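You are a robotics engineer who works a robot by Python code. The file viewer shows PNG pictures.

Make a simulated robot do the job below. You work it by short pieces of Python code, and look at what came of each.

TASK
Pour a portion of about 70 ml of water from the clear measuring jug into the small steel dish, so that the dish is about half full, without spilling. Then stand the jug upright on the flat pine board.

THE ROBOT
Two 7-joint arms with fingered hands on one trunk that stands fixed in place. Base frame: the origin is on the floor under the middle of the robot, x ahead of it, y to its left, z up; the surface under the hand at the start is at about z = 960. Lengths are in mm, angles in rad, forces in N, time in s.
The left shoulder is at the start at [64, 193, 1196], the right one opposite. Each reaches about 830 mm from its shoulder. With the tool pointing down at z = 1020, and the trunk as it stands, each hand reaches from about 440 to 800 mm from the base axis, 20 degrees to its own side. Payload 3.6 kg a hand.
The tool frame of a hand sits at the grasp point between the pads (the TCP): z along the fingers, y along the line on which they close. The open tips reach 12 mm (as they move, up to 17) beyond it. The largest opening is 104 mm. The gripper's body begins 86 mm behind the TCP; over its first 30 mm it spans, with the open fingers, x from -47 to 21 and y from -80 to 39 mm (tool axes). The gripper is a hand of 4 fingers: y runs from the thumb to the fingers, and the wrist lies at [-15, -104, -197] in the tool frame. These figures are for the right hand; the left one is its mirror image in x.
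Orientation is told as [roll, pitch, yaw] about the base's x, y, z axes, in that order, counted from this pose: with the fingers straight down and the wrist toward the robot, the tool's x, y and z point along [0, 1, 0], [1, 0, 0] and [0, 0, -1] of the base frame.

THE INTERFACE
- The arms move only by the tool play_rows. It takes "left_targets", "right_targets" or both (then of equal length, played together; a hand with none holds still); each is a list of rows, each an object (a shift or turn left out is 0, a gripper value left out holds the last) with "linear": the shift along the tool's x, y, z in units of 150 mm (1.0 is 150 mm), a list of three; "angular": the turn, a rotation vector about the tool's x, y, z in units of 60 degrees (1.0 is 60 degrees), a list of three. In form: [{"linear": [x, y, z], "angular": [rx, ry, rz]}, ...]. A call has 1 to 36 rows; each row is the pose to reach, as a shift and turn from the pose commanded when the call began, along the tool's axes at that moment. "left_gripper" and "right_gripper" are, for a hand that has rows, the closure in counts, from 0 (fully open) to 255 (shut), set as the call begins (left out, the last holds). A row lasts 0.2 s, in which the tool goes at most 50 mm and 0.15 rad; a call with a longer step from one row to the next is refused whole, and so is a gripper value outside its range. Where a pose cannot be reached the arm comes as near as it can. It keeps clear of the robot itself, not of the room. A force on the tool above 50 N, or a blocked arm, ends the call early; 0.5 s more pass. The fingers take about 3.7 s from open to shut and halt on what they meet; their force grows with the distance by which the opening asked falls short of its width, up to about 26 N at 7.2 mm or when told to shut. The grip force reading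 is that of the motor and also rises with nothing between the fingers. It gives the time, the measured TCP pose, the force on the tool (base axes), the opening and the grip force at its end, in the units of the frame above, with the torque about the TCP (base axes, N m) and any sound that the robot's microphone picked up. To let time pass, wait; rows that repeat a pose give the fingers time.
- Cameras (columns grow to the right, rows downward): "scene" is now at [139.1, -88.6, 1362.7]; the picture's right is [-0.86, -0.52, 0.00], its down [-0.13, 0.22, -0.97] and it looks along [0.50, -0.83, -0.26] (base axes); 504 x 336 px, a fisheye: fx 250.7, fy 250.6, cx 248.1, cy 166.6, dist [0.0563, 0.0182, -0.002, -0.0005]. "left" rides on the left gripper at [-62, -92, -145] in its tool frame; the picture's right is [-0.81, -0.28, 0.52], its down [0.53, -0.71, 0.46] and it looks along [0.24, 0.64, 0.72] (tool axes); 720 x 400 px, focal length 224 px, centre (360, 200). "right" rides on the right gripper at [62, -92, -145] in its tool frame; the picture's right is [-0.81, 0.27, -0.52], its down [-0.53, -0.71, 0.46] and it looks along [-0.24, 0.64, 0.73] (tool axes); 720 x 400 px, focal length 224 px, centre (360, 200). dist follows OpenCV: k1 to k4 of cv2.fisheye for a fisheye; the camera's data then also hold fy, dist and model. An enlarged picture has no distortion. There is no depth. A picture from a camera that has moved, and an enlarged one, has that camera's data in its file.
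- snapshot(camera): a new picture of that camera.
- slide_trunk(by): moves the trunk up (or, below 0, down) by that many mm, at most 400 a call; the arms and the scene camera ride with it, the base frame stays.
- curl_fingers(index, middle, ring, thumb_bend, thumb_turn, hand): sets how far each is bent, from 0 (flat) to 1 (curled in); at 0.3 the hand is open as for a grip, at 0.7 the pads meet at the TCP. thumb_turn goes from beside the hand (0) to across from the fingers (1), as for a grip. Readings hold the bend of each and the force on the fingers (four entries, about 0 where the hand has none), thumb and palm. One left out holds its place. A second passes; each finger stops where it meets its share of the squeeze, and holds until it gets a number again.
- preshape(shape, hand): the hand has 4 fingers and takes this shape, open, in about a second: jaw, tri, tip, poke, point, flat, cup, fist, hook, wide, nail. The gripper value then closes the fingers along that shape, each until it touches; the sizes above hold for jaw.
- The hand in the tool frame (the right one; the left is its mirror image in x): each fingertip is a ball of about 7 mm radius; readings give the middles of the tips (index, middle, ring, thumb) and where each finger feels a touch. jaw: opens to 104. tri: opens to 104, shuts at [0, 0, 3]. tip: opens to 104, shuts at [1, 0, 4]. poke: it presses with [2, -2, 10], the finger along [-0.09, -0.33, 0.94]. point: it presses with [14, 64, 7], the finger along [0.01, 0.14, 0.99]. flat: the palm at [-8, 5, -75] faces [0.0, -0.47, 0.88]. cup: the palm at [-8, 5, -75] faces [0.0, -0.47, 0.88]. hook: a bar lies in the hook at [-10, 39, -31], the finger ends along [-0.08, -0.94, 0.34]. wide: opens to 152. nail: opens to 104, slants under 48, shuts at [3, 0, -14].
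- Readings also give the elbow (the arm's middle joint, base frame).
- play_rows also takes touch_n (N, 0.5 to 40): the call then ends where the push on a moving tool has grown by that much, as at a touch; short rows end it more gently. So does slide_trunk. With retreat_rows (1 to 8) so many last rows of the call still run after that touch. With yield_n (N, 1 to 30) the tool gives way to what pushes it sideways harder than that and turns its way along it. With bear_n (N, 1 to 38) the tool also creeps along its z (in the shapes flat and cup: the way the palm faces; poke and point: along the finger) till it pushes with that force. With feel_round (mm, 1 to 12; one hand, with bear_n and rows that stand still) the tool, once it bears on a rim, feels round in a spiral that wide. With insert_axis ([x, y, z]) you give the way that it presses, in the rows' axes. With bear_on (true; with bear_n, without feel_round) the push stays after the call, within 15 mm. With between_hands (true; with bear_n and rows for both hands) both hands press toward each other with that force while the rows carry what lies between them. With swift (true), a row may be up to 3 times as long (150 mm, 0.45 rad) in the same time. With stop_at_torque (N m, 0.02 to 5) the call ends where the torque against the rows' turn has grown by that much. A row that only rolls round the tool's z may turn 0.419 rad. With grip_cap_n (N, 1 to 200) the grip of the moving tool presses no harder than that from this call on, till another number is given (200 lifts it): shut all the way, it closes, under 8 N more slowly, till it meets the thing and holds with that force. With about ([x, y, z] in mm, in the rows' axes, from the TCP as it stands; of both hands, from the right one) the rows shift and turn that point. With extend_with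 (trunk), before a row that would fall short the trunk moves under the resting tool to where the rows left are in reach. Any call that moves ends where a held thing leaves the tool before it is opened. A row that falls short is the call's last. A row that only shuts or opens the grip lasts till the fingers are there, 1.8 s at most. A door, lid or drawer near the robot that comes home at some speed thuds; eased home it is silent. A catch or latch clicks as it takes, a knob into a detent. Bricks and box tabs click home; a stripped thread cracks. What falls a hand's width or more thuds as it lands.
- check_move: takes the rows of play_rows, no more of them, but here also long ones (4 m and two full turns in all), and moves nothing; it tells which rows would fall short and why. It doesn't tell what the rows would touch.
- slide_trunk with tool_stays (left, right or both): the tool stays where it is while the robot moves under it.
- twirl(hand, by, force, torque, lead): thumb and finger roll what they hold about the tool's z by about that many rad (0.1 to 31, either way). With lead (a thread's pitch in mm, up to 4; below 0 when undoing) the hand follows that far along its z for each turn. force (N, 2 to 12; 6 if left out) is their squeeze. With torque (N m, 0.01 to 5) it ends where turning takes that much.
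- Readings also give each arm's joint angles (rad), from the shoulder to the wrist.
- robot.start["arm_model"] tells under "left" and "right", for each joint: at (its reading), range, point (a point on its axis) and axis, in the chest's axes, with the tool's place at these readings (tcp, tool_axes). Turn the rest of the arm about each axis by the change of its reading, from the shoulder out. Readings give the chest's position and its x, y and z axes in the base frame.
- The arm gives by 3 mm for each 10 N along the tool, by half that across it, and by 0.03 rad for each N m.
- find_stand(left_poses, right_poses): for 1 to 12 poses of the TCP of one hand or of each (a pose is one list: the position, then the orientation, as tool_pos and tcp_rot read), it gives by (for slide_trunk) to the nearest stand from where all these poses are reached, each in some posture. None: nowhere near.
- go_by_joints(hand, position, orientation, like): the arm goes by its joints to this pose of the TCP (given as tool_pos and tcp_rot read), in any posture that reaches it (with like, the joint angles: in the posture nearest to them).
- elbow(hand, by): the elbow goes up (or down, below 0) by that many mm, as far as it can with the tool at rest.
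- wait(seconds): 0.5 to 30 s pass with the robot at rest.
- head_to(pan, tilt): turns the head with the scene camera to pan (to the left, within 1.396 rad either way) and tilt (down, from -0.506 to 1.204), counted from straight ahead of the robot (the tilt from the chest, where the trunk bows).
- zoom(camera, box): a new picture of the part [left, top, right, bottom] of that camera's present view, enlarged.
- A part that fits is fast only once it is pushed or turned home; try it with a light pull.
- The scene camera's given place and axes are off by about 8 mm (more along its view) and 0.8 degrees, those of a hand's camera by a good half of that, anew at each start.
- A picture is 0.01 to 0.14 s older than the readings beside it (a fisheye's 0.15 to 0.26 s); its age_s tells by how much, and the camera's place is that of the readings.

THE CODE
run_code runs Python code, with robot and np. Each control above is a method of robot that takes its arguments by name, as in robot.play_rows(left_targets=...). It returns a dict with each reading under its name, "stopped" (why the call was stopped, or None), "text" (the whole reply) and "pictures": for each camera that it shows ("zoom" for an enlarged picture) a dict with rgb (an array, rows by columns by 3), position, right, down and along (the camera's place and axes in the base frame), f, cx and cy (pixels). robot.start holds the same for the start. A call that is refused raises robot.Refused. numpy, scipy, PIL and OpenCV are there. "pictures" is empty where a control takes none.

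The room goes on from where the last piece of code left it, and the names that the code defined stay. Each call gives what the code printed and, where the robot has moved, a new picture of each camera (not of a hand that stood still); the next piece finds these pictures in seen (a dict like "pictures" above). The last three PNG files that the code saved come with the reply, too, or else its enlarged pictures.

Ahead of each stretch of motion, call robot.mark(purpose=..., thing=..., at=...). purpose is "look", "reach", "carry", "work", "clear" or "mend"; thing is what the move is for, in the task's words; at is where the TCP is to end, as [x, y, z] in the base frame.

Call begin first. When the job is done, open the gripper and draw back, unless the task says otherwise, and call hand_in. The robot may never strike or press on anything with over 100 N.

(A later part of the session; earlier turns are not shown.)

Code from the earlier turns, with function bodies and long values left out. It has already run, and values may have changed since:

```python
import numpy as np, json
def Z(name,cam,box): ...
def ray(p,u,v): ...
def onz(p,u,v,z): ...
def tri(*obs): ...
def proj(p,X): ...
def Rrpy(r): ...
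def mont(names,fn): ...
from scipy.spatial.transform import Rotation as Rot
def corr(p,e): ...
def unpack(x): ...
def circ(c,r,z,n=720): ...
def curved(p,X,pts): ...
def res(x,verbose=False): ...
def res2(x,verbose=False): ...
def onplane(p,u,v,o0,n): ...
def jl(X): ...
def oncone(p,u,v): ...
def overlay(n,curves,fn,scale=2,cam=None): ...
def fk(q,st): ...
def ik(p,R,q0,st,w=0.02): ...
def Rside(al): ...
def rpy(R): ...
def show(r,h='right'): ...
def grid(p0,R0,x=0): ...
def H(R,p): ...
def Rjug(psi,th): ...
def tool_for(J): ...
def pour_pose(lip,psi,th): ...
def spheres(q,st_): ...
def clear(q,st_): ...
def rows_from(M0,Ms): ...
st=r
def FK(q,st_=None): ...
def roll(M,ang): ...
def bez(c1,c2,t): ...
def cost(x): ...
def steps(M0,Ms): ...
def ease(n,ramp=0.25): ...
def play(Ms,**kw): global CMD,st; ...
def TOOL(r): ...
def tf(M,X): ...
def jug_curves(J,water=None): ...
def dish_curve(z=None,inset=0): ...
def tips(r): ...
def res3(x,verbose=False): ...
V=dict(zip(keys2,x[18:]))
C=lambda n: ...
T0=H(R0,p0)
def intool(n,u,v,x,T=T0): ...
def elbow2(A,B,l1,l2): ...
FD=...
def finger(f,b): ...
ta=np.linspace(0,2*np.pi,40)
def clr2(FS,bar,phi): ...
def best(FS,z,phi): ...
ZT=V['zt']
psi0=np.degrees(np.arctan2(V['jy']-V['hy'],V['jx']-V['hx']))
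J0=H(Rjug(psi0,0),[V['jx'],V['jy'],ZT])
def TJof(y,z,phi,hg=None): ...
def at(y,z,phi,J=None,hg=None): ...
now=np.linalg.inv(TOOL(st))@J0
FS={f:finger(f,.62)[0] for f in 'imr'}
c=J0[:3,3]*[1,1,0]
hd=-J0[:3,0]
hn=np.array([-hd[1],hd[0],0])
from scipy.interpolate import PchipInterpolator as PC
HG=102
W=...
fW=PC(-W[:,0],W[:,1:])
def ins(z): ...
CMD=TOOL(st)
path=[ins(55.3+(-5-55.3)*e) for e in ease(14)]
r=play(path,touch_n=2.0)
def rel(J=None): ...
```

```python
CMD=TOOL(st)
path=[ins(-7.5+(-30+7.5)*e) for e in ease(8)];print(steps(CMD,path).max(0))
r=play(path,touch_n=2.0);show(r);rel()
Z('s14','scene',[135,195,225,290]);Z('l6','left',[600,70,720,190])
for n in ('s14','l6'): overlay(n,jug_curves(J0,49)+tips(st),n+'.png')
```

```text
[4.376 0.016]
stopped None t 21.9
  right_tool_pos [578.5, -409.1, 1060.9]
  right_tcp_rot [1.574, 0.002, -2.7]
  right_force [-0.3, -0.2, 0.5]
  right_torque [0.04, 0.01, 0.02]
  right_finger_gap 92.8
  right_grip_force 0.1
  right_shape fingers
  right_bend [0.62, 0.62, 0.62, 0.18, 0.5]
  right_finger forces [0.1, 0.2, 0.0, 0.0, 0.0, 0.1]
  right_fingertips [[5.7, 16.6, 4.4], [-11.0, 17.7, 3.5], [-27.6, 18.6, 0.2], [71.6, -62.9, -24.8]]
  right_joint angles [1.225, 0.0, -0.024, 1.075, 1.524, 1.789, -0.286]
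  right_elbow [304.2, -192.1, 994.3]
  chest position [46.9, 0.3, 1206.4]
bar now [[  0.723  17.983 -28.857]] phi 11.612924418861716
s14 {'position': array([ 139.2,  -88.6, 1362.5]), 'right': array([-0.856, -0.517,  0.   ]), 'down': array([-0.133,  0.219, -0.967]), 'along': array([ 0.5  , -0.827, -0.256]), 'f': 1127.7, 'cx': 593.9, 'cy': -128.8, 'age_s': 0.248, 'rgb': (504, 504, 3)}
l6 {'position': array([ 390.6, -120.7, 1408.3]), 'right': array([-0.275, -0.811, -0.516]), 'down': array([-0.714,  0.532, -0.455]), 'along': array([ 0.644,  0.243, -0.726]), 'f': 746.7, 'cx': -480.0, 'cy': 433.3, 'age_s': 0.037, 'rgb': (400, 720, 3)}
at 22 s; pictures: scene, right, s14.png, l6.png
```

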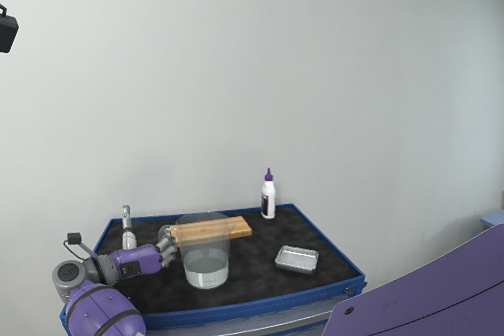

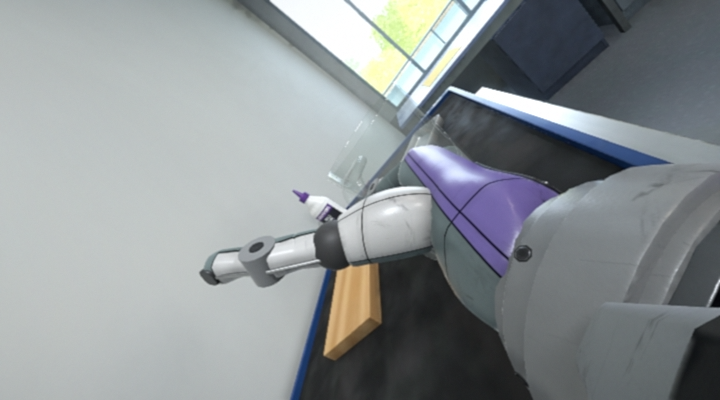

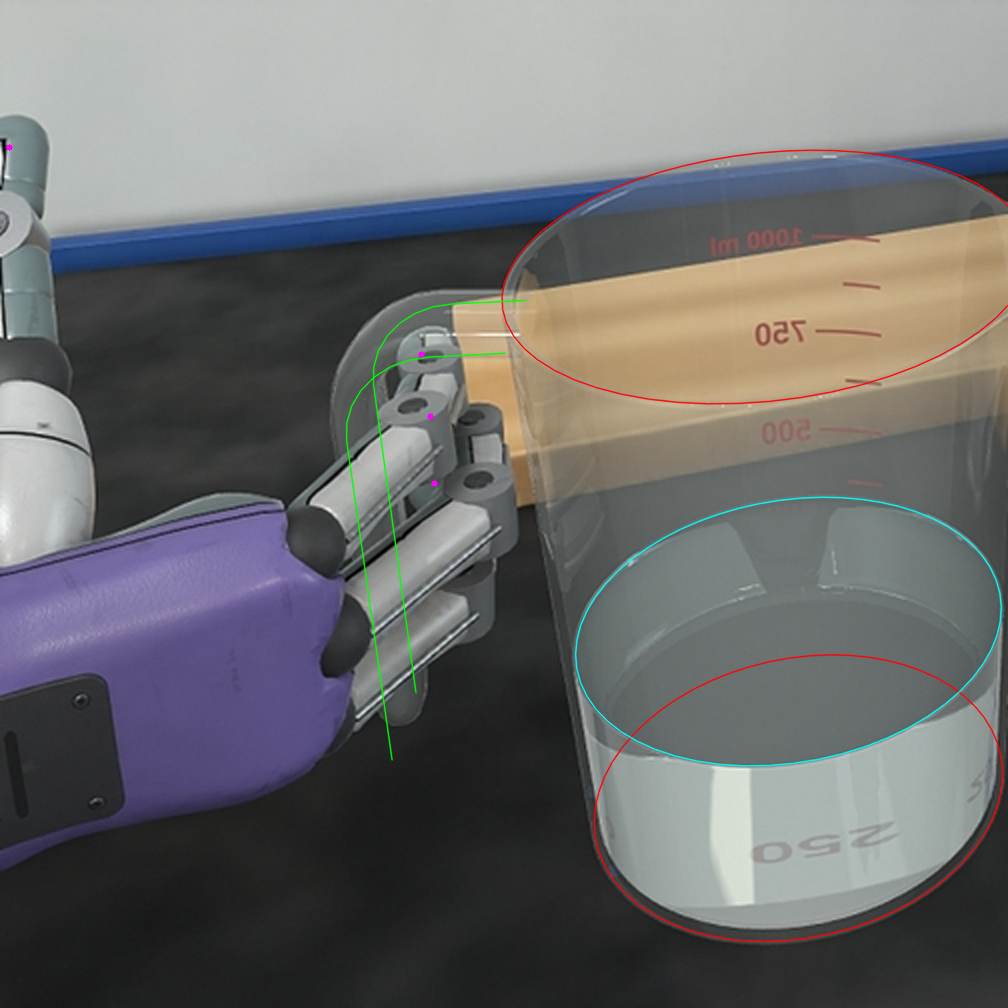

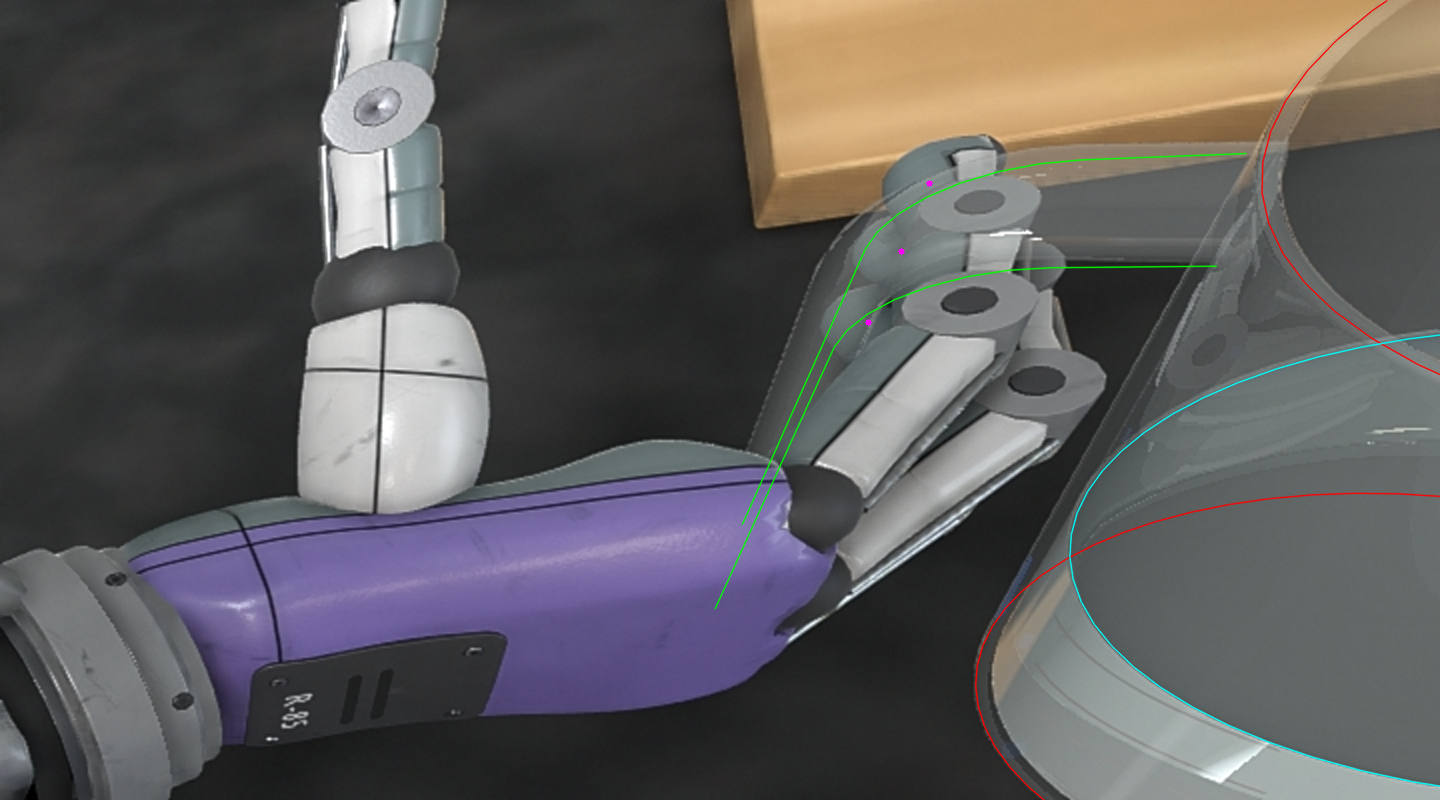

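```python
FS={f:finger(f,b)[0] for f,b in zip('imr',(.62,.70,.66))}
W=np.array([(-30,16.8,11.5,102),(-36,16.2,10.5,102),(-46,15,9,102),(-57,13.5,8,102)])
fW=PC(-W[:,0],W[:,1:])
print(clr2(FS,np.array([18,-29]),11.6),[np.round(clr2(FS,w[[1,0]],w[2]),1) for w in W])
r=robot.curl_fingers(middle=0.70,ring=0.66,hand='right');print(r['right_bend'],r['right_fingertips'],r['right_finger forces'])
path=[ins(-30-27*e) for e in ease(9)]
r=play(path,touch_n=1.5);print(r['text'][r['text'].find('right_tool'):]);print(r['stopped']);rel()
Z('s14','scene',[135,195,225,290]);Z('l6','left',[600,70,720,190])
for n in ('s14','l6'): overlay(n,jug_curves(J0,49)+tips(st),n+'.png')
```

```text
(np.float64(-0.6077967947630807), np.float64(6.940050061233805)) [array([0.9, 5.5]), array([1.6, 3.7]), array([2.2, 2.1]), array([3.3, 2.5])]
[0.62, 0.7, 0.66, 0.18, 0.5] [[5.7, 16.6, 4.4], [-11.6, 7.9, 3.7], [-27.4, 12.9, -0.2], [71.6, -62.9, -24.8]] [0.0, 0.0, 0.1, 0.1, 0.1, 0.2]
right_tool_pos: [588.0, -432.3, 1061.5]
right_tcp_rot: [1.573, 0.002, -2.636]
right_force: [0.7, 0.0, 0.4]
right_torque: [0.02, -0.01, 0.02]
right_finger_gap: 92.8
right_grip_force: 0.1
right_shape: fingers
right_bend: [0.62, 0.7, 0.66, 0.18, 0.5]
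right_finger forces: [0.1, 0.0, 0.0, 0.0, 0.0, 0.1]
right_fingertips: [[5.7, 16.6, 4.4], [-11.6, 7.9, 3.7], [-27.4, 12.9, -0.2], [71.6, -62.9, -24.8]]
right_joint angles: [1.213, 0.038, -0.005, 1.096, 1.566, 1.693, -0.291]
right_elbow: [299.1, -204.8, 991.1]
right joints allow a turn about the tool's z of: [2.443, -2.967]
trunk travel left (down, up): [-428.0, 108.0]
chest position: [46.8, 0.3, 1206.5]
chest axes: [[0.901, 0.0, -0.4337], [0.0, 1.0, 0.0], [0.4337, 0.0, 0.901]]
head pan, tilt: [-1.026, 0.258]
None
bar now [[  0.142  13.177 -54.849]] phi 7.945922010806277
s14 {'position': array([ 139.1,  -88.6, 1362.5]), 'right': array([-0.856, -0.517, -0.   ]), 'down': array([-0.132,  0.219, -0.967]), 'along': array([ 0.5  , -0.827, -0.256]), 'f': 1127.7, 'cx': 593.9, 'cy': -128.8, 'age_s': 0.231, 'rgb': (504, 504, 3)}
l6 {'position': array([ 390.5, -120.6, 1408.4]), 'right': array([-0.275, -0.811, -0.516]), 'down': array([-0.714,  0.532, -0.455]), 'along': array([ 0.644,  0.243, -0.726]), 'f': 746.7, 'cx': -480.0, 'cy': 433.3, 'age_s': 0.019, 'rgb': (400, 720, 3)}
at 25 s; pictures: scene, right, s14.png, l6.png
```

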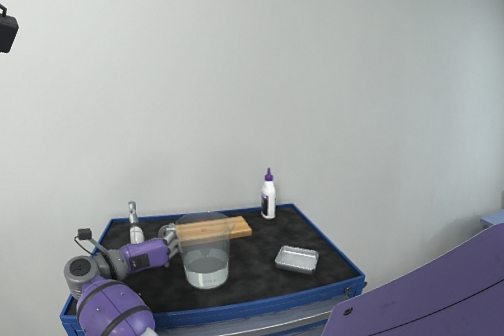

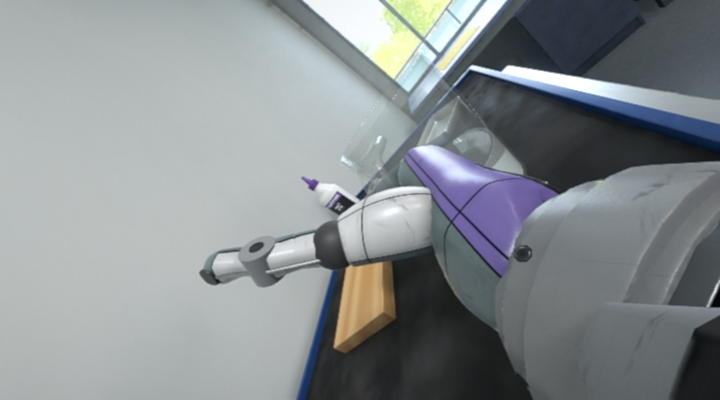

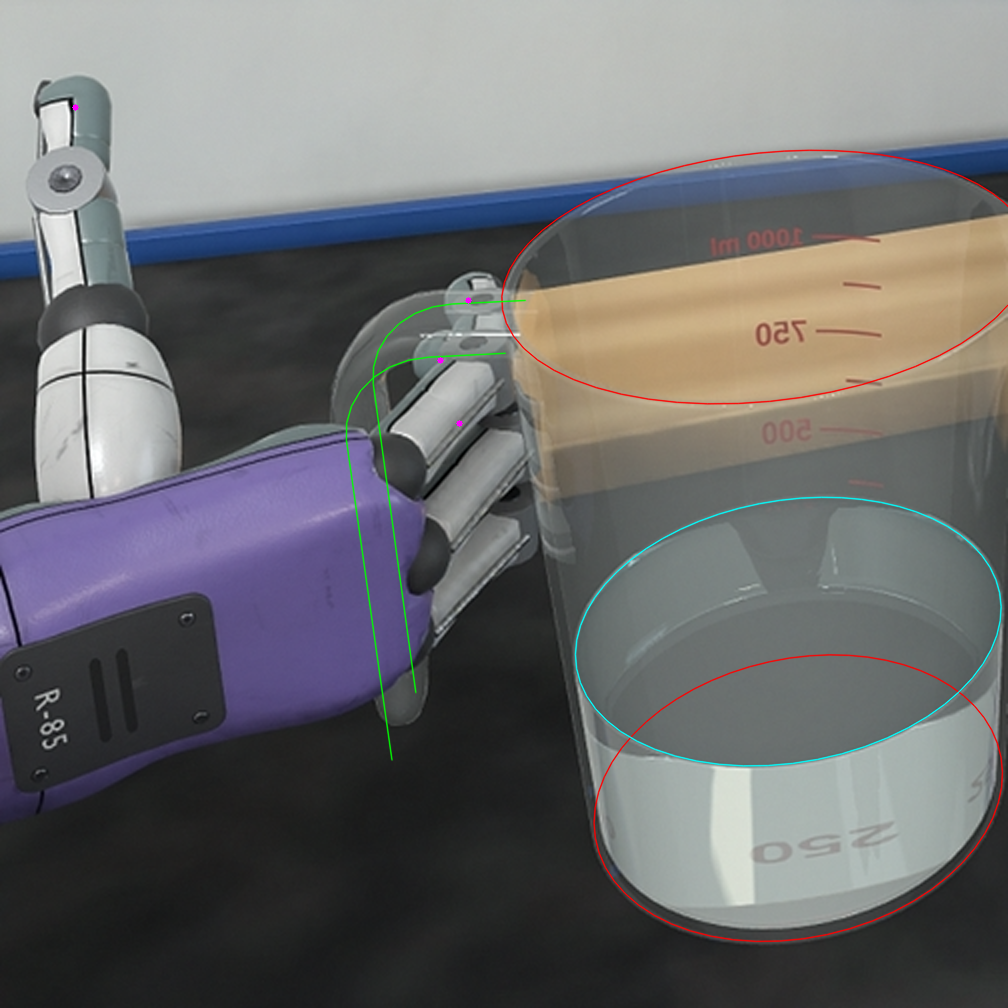

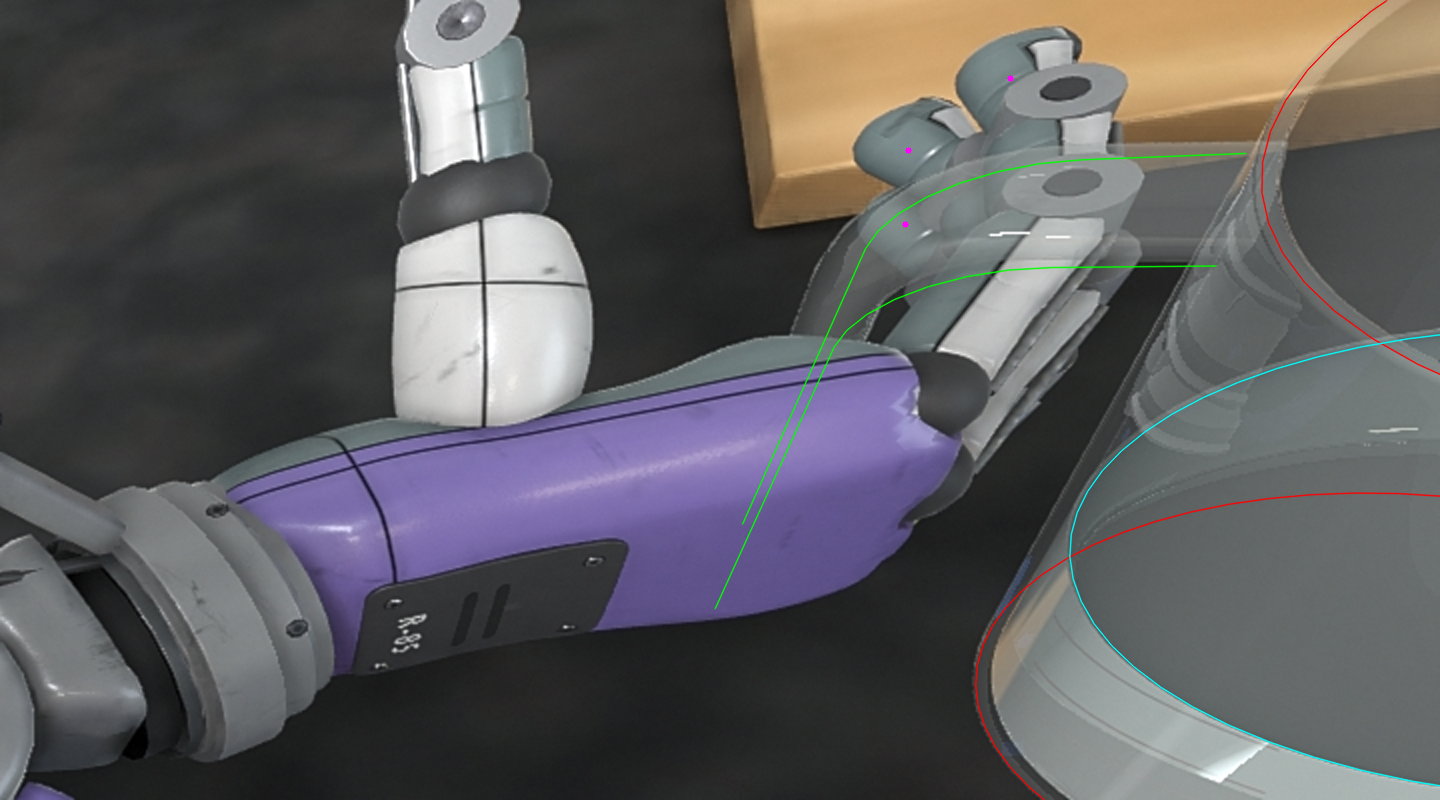

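```python
def interp(A,B,es):
    rv=Rot.from_matrix(A[:3,:3].T@B[:3,:3]).as_rotvec()
    return [H(A[:3,:3]@Rot.from_rotvec(rv*e).as_matrix(),A[:3,3]+(B[:3,3]-A[:3,3])*e) for e in es]
def rt(r):
    t=r['text'];print('stopped',r['stopped'],r['time']);print('\n'.join(l for l in t.split('\n') if not l.startswith(('left_','chest axes','head pan','trunk travel','right joints allow','time'))))
r=robot.curl_fingers(index=0.87,middle=0.87,ring=0.87,hand='right');print(r['right_bend'],r['right_fingertips'],r['right_finger forces'])
r=play(interp(CMD,at(8.5,-59,9),ease(3)),touch_n=1.5);rt(r);rel()
r=robot.curl_fingers(index=1,middle=1,ring=1,hand='right');rt(r)
r=robot.wait(seconds=1.0);st=r;rt(r);rel()
Z('s14','scene',[135,195,235,295]);Z('l6','left',[600,70,720,190])
for n in ('s14','l6'): overlay(n,jug_curves(J0,49)+tips(st),n+'.png')
```

```text
[0.79, 0.81, 0.83, 0.27, 0.52] [[3.4, -12.7, -13.7], [-10.6, -14.0, -17.1], [-25.0, -21.1, -25.9], [71.6, -62.9, -24.8]] [0.0, 0.0, 1.3, 0.0, 0.0, 0.1]
stopped None 27.2
right_tool_pos: [584.7, -436.8, 1062.8]
right_tcp_rot: [1.575, 0.001, -2.654]
right_force: [0.1, 0.5, 0.5]
right_torque: [0.03, -0.04, -0.01]
right_finger_gap: 67.2
right_grip_force: 0.0
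right_shape: fingers
right_bend: [0.86, 0.87, 0.85, 0.26, 0.52]
right_finger forces: [0.0, 0.0, 0.0, 0.0, 0.0, 0.0]
right_fingertips: [[4.0, -15.5, -28.6], [-10.3, -13.1, -32.1], [-24.8, -20.9, -28.9], [71.6, -62.9, -24.8]]
right_joint angles: [1.213, 0.044, 0.002, 1.093, 1.564, 1.698, -0.284]
right_elbow: [301.6, -206.0, 990.9]
the right forearm leant on something, up to 12 N
chest position: [45.8, -1.2, 1205.4]
bar now [[ -1.057   9.14  -57.038]] phi 8.977163082335723
stopped None 28.5
right_tool_pos: [584.6, -436.9, 1062.8]
right_tcp_rot: [1.575, 0.001, -2.654]
right_force: [0.2, -0.4, -1.2]
right_mean force: [-0.05, 0.12, 0.01]
right_torque: [0.0, 0.01, -0.01]
right_finger_gap: 71.2
right_grip_force: 0.0
right_shape: fingers
right_bend: [0.94, 0.97, 0.93, 0.26, 0.52]
right_finger forces: [0.0, 0.1, 0.1, 0.1, 0.0, 0.0]
right_fingertips: [[4.1, -13.9, -47.2], [-10.3, -11.9, -52.8], [-22.9, -20.8, -48.4], [71.6, -62.9, -24.8]]
right_joint angles: [1.213, 0.044, 0.002, 1.093, 1.562, 1.7, -0.284]
right_elbow: [301.6, -206.0, 990.9]
the right forearm leant on something, up to 10 N
chest position: [45.8, -1.2, 1205.4]
stopped None 29.5
right_tool_pos: [584.6, -436.9, 1062.8]
right_tcp_rot: [1.575, 0.001, -2.654]
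right_force: [0.3, -0.7, -0.6]
right_mean force: [-0.17, 0.07, -0.05]
right_torque: [0.0, 0.01, -0.05]
right_finger_gap: 77.4
right_grip_force: 0.2
right_shape: fingers
right_bend: [0.99, 1.0, 0.98, 0.26, 0.52]
right_finger forces: [0.2, 0.0, 0.1, 0.0, 0.1, 0.0]
right_fingertips: [[4.9, -7.5, -55.6], [-10.7, -6.6, -56.4], [-23.8, -13.0, -60.1], [71.6, -62.9, -24.8]]
right_joint angles: [1.213, 0.044, 0.002, 1.093, 1.562, 1.7, -0.284]
right_elbow: [301.6, -206.0, 990.9]
the right forearm leant on something, up to 10 N
chest position: [45.8, -1.3, 1205.4]
bar now [[ -1.057   9.005 -57.079]] phi 8.977163082335723
s14 {'position': array([ 137.7,  -87.5, 1362.8]), 'right': array([-0.856, -0.517, -0.001]), 'down': array([-0.131,  0.218, -0.967]), 'along': array([ 0.5  , -0.828, -0.255]), 'f': 1065.0, 'cx': 555.2, 'cy': -121.7, 'age_s': 0.258, 'rgb': (504, 504, 3)}
l6 {'position': array([ 388.8, -119.5, 1409. ]), 'right': array([-0.276, -0.81 , -0.517]), 'down': array([-0.712,  0.533, -0.456]), 'along': array([ 0.646,  0.242, -0.724]), 'f': 746.7, 'cx': -480.0, 'cy': 433.3, 'age_s': 0.047, 'rgb': (400, 720, 3)}
at 29 s; pictures: scene, right, s14.png, l6.png
```

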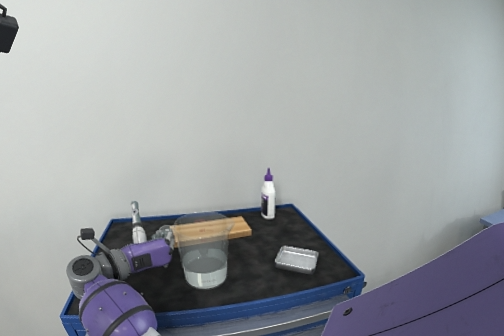

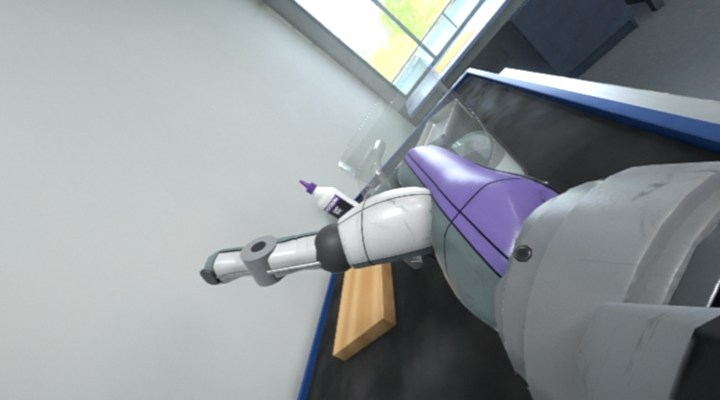

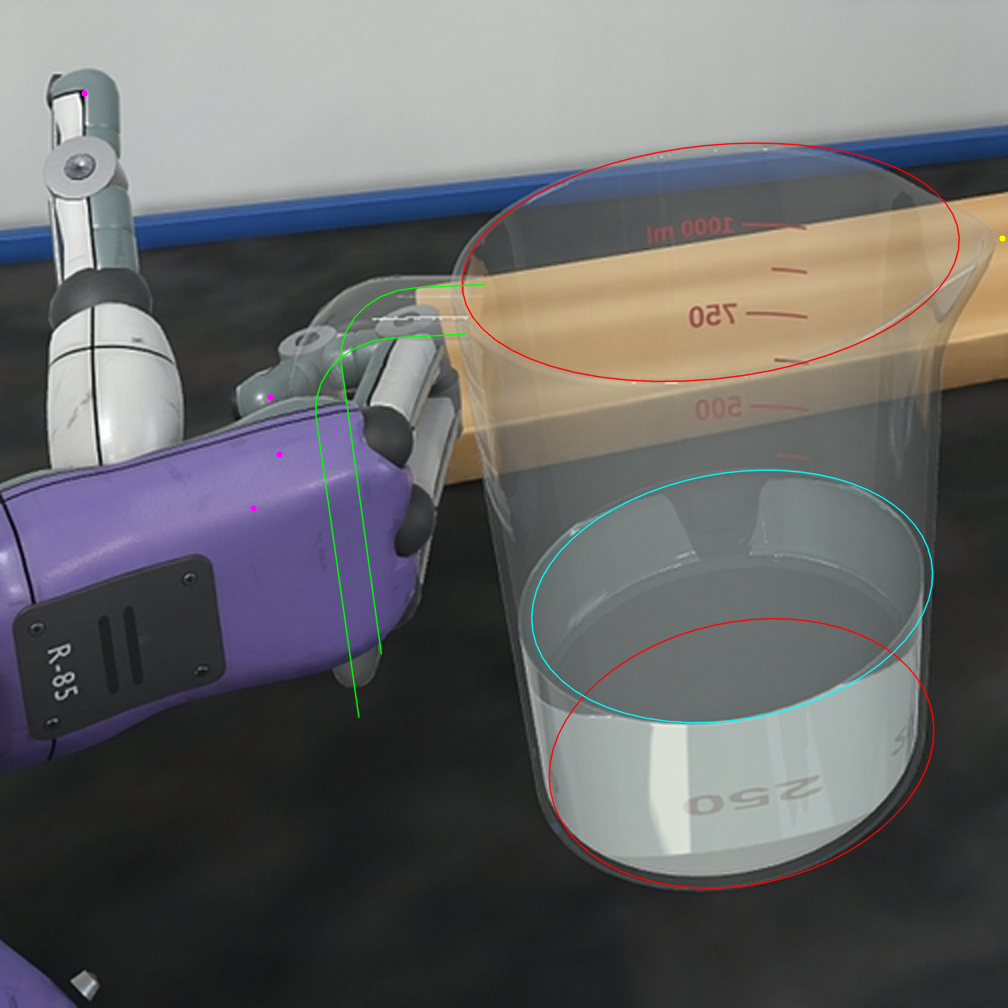

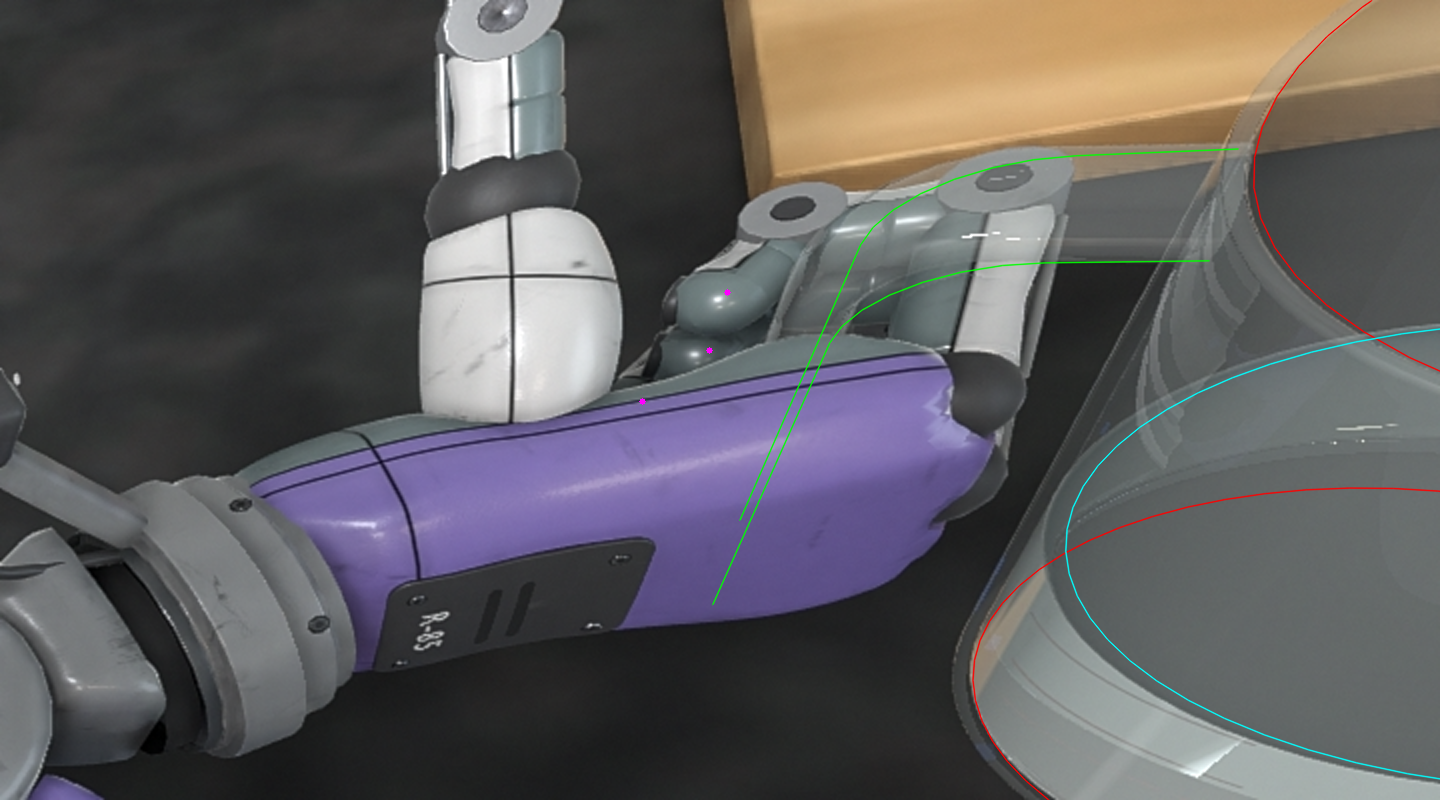

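```python
def tri2(*obs):
    A=np.zeros((3,3));b=np.zeros(3);R=[]
    for n,u,v in obs:
        o,d=ray(C(n),u,v);M=np.eye(3)-np.outer(d,d);A+=M;b+=M@o;R.append((o,M))
    x=np.linalg.solve(A,b);return x,[round(float(np.linalg.norm(M@(x-o))),1) for o,M in R]
robot.mark(purpose='mend',thing='clear measuring jug',at=[585,-436,1067])
M=CMD.copy();M[:3,3]+=[0.8,1.5,5.0]
r=play(interp(CMD,M,[0.6,1]));rt(r);rel()
for nm,obs in (('thumb ball',[('s12',205,242),('r9',302,130)]),('thumb IP',[('s12',97,302),('r9',270,93)])):
    X,e=tri2(*obs);print(nm,tf(np.linalg.inv(T0),X),e)
Z('l6','left',[610,80,700,170]);overlay('l6',jug_curves(J0,49)+tips(st),'l6.png')
```

```text
stopped None 30.4
right_tool_pos: [585.7, -436.2, 1065.5]
right_tcp_rot: [1.576, 0.001, -2.655]
right_force: [0.2, -1.2, 0.6]
right_torque: [0.0, 0.01, 0.02]
right_finger_gap: 78.5
right_grip_force: 0.1
right_shape: fingers
right_bend: [1.0, 1.0, 1.0, 0.18, 0.5]
right_finger forces: [0.1, 0.0, 0.1, 0.0, 0.0, 0.1]
right_fingertips: [[5.8, -5.4, -56.7], [-10.7, -6.6, -56.4], [-25.0, -9.1, -62.6], [71.6, -62.9, -24.8]]
right_joint angles: [1.216, 0.056, -0.023, 1.101, 1.58, 1.717, -0.298]
right_elbow: [305.5, -208.3, 991.3]
the right forearm leant on something, up to 11 N
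chest position: [45.5, 0.3, 1205.3]
bar now [[ -3.699  10.364 -56.981]] phi 9.034472422214565
thumb ball [[ 30.088   5.003 -70.079]] [1.0, 1.0]
thumb IP [[ 38.496  34.098 -51.211]] [0.6, 0.6]
l6 {'position': array([ 390.1, -120.8, 1408.3]), 'right': array([-0.276, -0.81 , -0.518]), 'down': array([-0.713,  0.533, -0.455]), 'along': array([ 0.644,  0.244, -0.725]), 'f': 995.6, 'cx': -880.0, 'cy': 533.3, 'age_s': 0.042, 'rgb': (400, 720, 3)}
at 30 s; pictures: scene, right, l6.png
```

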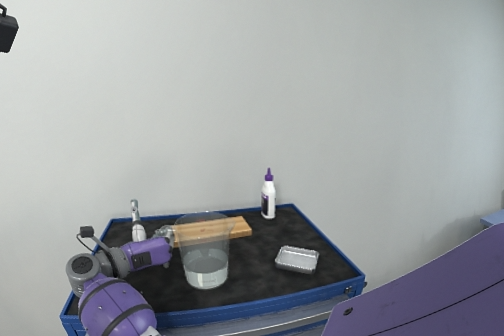

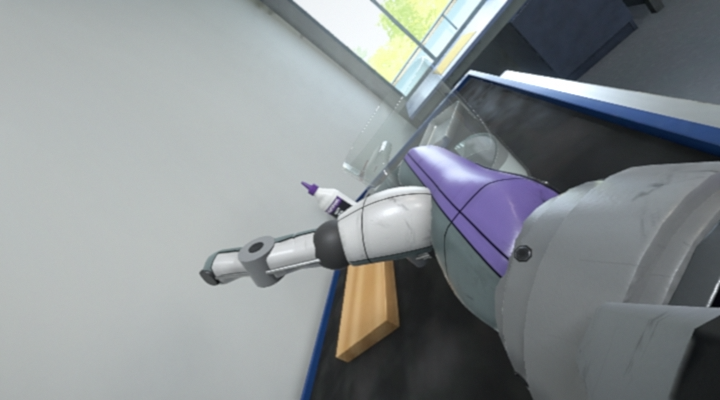

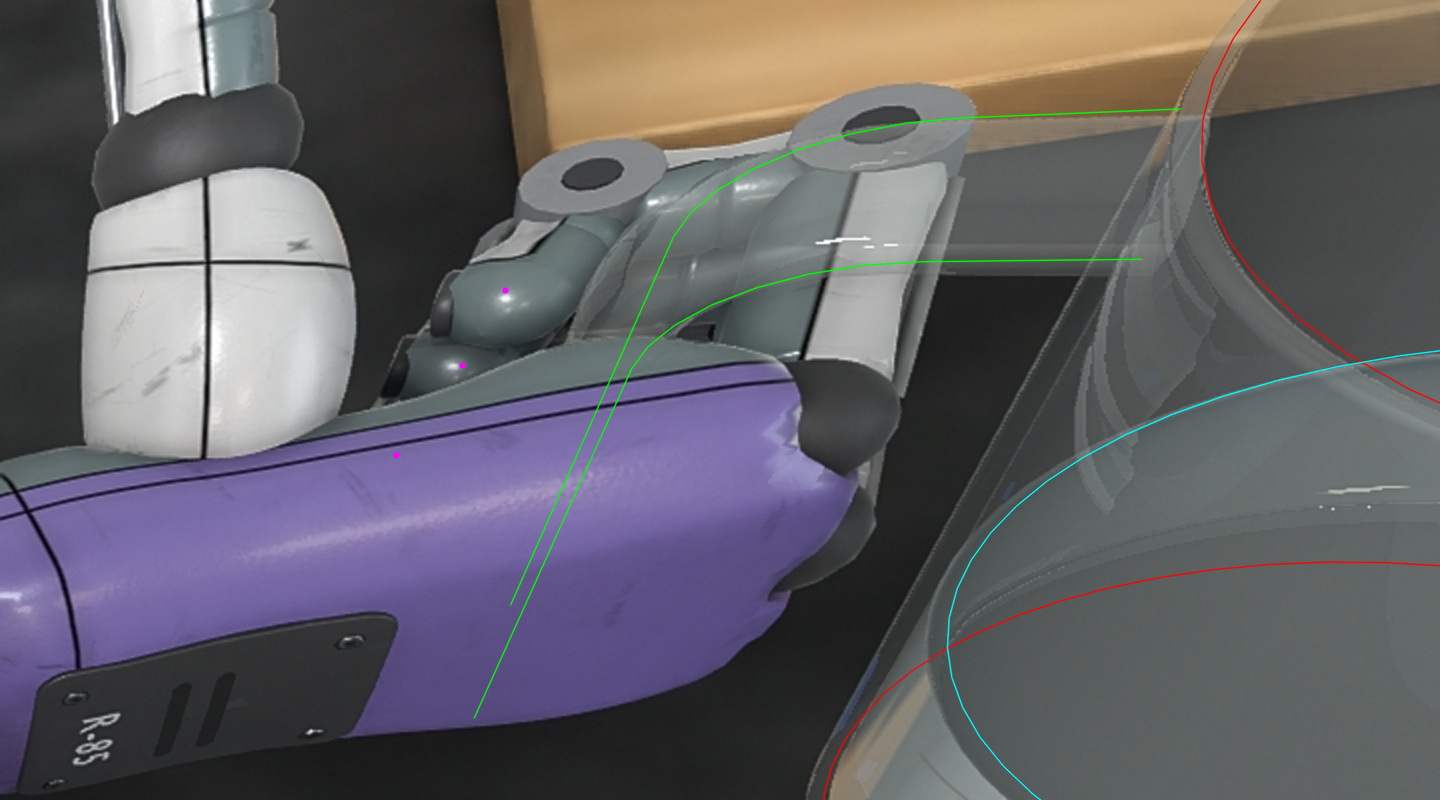

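```python
print(CMD[:3,3])
M=CMD.copy();M[:3,3]+=[0.5,0.5,2.5]
r=play(interp(CMD,M,[0.7,1]));rt(r);rel()
r=robot.wait(seconds=0.5);st=r;rt(r);rel()
Z('l6','left',[610,80,700,170]);overlay('l6',jug_curves(J0,49)+tips(st),'l6.png')
Z('l7','left',[430,80,720,400]);overlay('l7',[],'l7.png')
Z('s14','scene',[140,205,200,265]);overlay('s14',[],'s14.png')
```

```text
[ 585.838 -437.351 1066.494]
stopped None 30.9
right_tool_pos: [586.0, -435.1, 1069.1]
right_tcp_rot: [1.575, 0.001, -2.653]
right_force: [-0.9, -0.4, -0.7]
right_torque: [-0.04, 0.0, 0.05]
right_finger_gap: 78.4
right_grip_force: 0.4
right_shape: fingers
right_bend: [1.0, 1.0, 1.0, 0.22, 0.52]
right_finger forces: [0.0, 0.0, 1.0, 0.1, 0.0, 0.0]
right_fingertips: [[6.0, -5.7, -58.5], [-10.7, -6.6, -56.4], [-25.0, -9.1, -62.6], [71.4, -64.0, -25.4]]
right_touch: [-, -, [-29.3, 13.4, -56.6], -]
right_joint angles: [1.22, 0.056, -0.021, 1.105, 1.58, 1.716, -0.304]
right_elbow: [300.8, -209.9, 994.0]
chest position: [45.6, 0.3, 1205.2]
bar now [[ -7.359  11.035 -56.182]] phi 8.919867831312235
stopped None 31.4
right_tool_pos: [586.1, -434.9, 1069.0]
right_tcp_rot: [1.576, 0.001, -2.652]
right_force: [-0.9, 0.2, -0.8]
right_mean force: [-0.74, -0.9, -0.32]
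right_torque: [-0.03, 0.02, 0.03]
right_finger_gap: 78.4
right_grip_force: 0.3
right_shape: fingers
right_bend: [1.0, 1.0, 1.0, 0.17, 0.5]
right_finger forces: [0.0, 0.0, 0.8, 0.0, 0.0, 0.0]
right_fingertips: [[6.0, -5.7, -58.5], [-10.7, -6.6, -56.4], [-25.0, -10.4, -61.8], [71.4, -64.0, -25.4]]
right_touch: [-, -, [-30.0, 14.2, -56.9], -]
right_joint angles: [1.218, 0.056, -0.023, 1.105, 1.58, 1.714, -0.305]
right_elbow: [302.9, -208.3, 995.8]
chest position: [45.5, 0.3, 1205.2]
bar now [[ -7.203  11.161 -56.071]] phi 8.862587491338479
l6 {'position': array([ 390.3, -120.7, 1408.1]), 'right': array([-0.276, -0.81 , -0.518]), 'down': array([-0.714,  0.533, -0.454]), 'along': array([ 0.644,  0.244, -0.725]), 'f': 995.6, 'cx': -880.0, 'cy': 533.3, 'age_s': 0.03, 'rgb': (400, 720, 3)}
l7 {'position': array([ 390.3, -120.7, 1408.1]), 'right': array([-0.276, -0.81 , -0.518]), 'down': array([-0.714,  0.533, -0.454]), 'along': array([ 0.644,  0.244, -0.725]), 'f': 280.0, 'cx': 270.0, 'cy': 150.0, 'age_s': 0.03, 'rgb': (400, 720, 3)}
s14 {'position': array([ 138.9,  -88.7, 1363. ]), 'right': array([-0.856, -0.517, -0.   ]), 'down': array([-0.132,  0.219, -0.967]), 'along': array([ 0.5  , -0.827, -0.256]), 'f': 1795.3, 'cx': 853.8, 'cy': -277.1, 'age_s': 0.242, 'rgb': (504, 504, 3)}
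at 31 s; pictures: scene, l6.png, l7.png, s14.png
```

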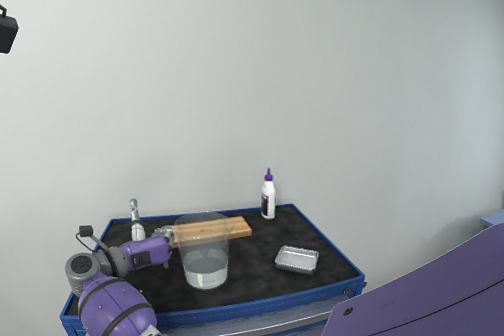

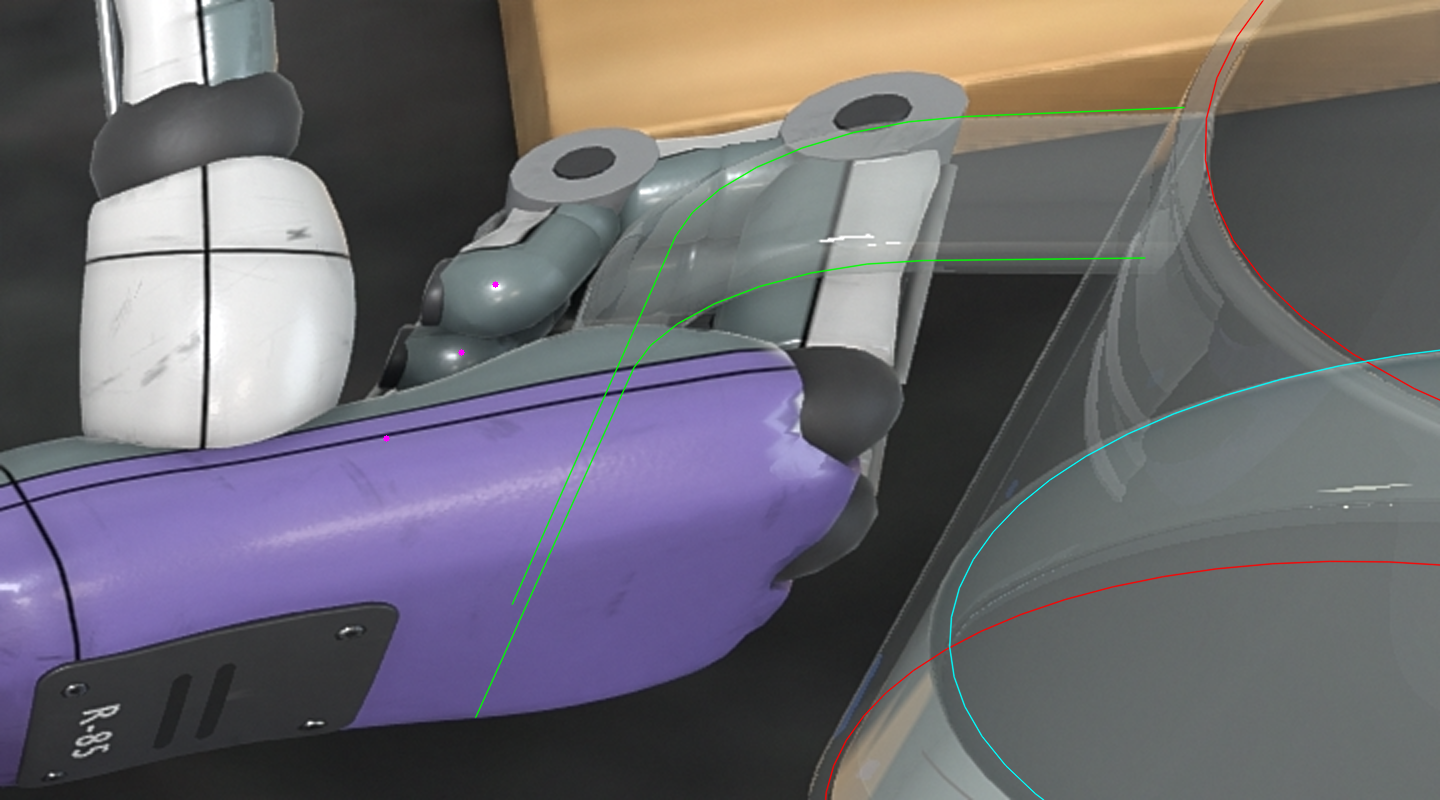

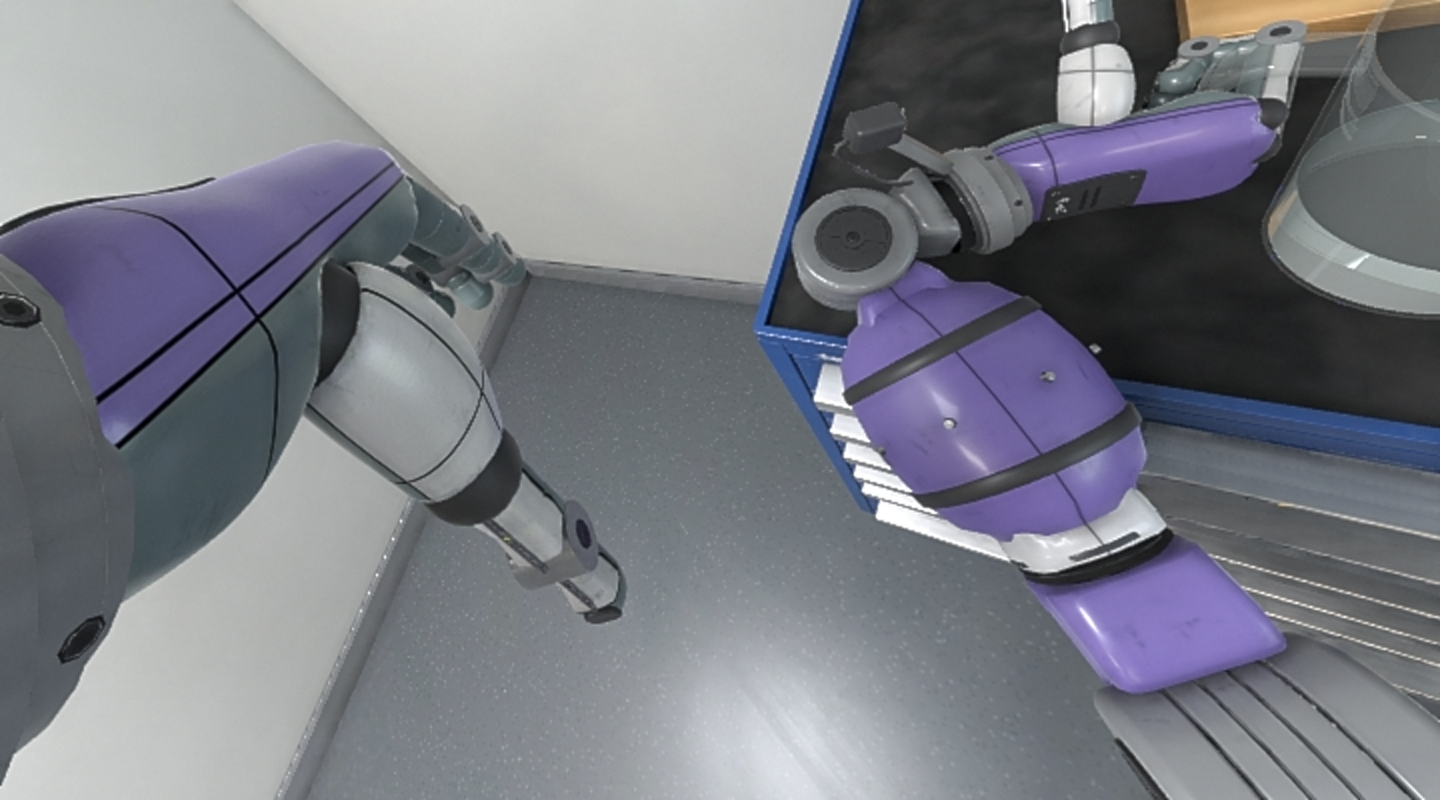

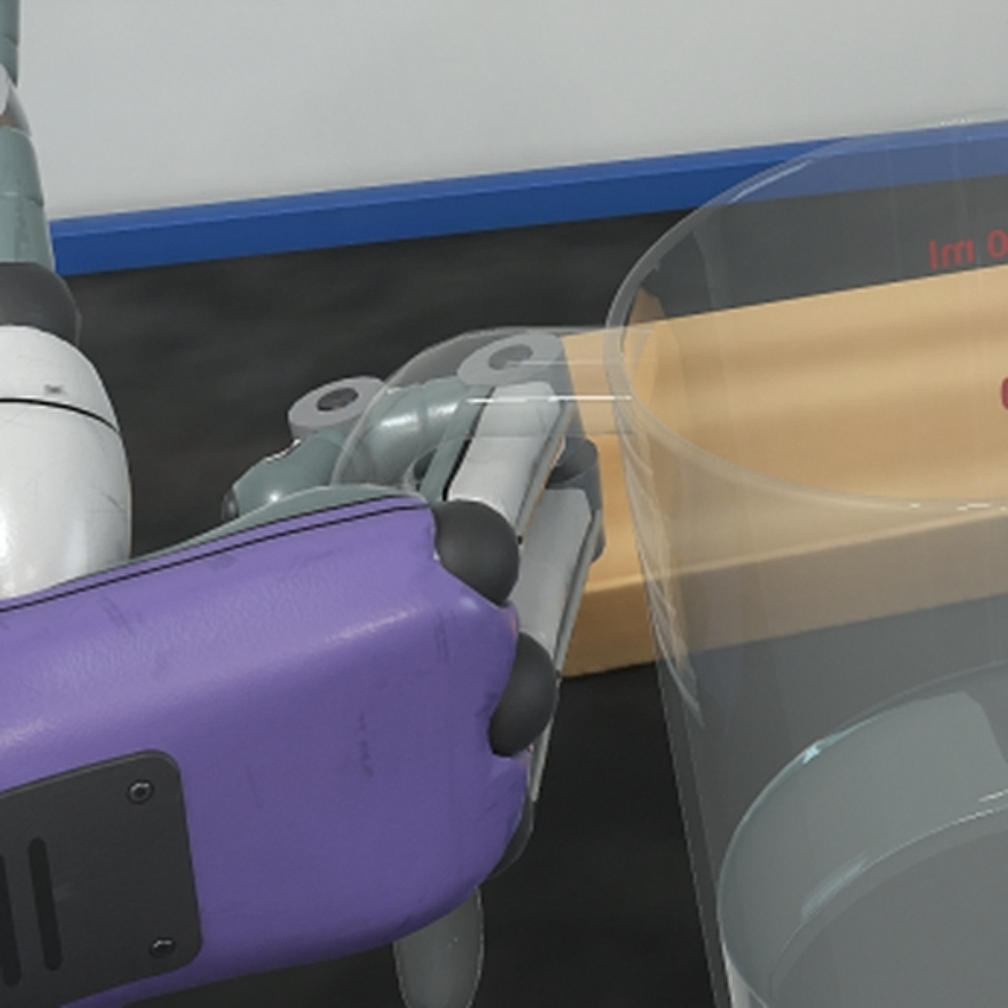

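```python
robot.mark(purpose='reach',thing='clear measuring jug',at=[586,-435,1069])
r=play([CMD.copy()],right_gripper=255);rt(r)
r=robot.wait(seconds=1.0);st=r;rt(r)
Z('l6','left',[600,70,720,190]);overlay('l6',jug_curves(J0,49)+tips(st),'l6.png')
Z('s14','scene',[135,195,235,295]);overlay('s14',jug_curves(J0,49),'s14.png')
```

```text
stopped None 32.1
right_tool_pos: [586.2, -434.8, 1069.2]
right_tcp_rot: [1.574, 0.001, -2.652]
right_force: [1.4, 0.0, 2.3]
right_mean force: [-0.53, -0.26, 0.2]
right_torque: [0.04, 0.15, -0.09]
right_finger_gap: 0.1
right_grip_force: 26.5
right_shape: hook
right_bend: [1.0, 1.0, 0.99, 0.34, 0.33]
right_finger forces: [0.0, 0.0, 0.1, 0.0, 3.5, 0.0]
right_fingertips: [[7.5, -3.7, -58.2], [-9.9, -6.1, -57.0], [-27.0, -9.3, -61.0], [54.6, 41.6, -37.6]]
right_touch: [-, -, -, [28.4, 15.5, -59.1]]
right_joint angles: [1.22, 0.054, -0.021, 1.103, 1.58, 1.714, -0.304]
right_elbow: [300.9, -210.8, 993.5]
chest position: [45.6, 0.4, 1205.2]
stopped None 33.1
right_tool_pos: [586.1, -435.0, 1069.6]
right_tcp_rot: [1.574, -0.002, -2.654]
right_force: [-1.0, -0.7, 0.7]
right_mean force: [-0.23, -0.71, 1.33]
right_torque: [-0.04, 0.09, 0.09]
right_finger_gap: 0.1
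right_grip_force: 26.2
right_shape: hook
right_bend: [1.0, 1.0, 1.0, 0.77, 0.13]
right_finger forces: [1.4, 0.0, 2.8, 0.1, 0.7, 0.1]
right_fingertips: [[8.2, -1.6, -65.2], [-10.1, -2.9, -65.7], [-26.5, -6.0, -66.7], [50.6, 48.0, -42.4]]
right_touch: [[7.9, 4.0, -63.9], -, [-29.2, 14.1, -58.3], [27.9, 17.9, -61.6]]
right_joint angles: [1.218, 0.056, -0.023, 1.107, 1.58, 1.714, -0.309]
right_elbow: [300.9, -210.8, 993.5]
chest position: [45.5, 0.3, 1205.2]
l6 {'position': array([ 390.2, -120.7, 1408.1]), 'right': array([-0.276, -0.81 , -0.518]), 'down': array([-0.714,  0.533, -0.454]), 'along': array([ 0.644,  0.244, -0.725]), 'f': 746.7, 'cx': -480.0, 'cy': 433.3, 'age_s': 0.029, 'rgb': (400, 720, 3)}
s14 {'position': array([ 138.8,  -88.6, 1363.1]), 'right': array([-0.856, -0.517, -0.   ]), 'down': array([-0.132,  0.219, -0.967]), 'along': array([ 0.5  , -0.827, -0.256]), 'f': 1065.0, 'cx': 555.2, 'cy': -121.7, 'age_s': 0.24, 'rgb': (504, 504, 3)}
at 33 s; pictures: scene, right, l6.png, s14.png
```

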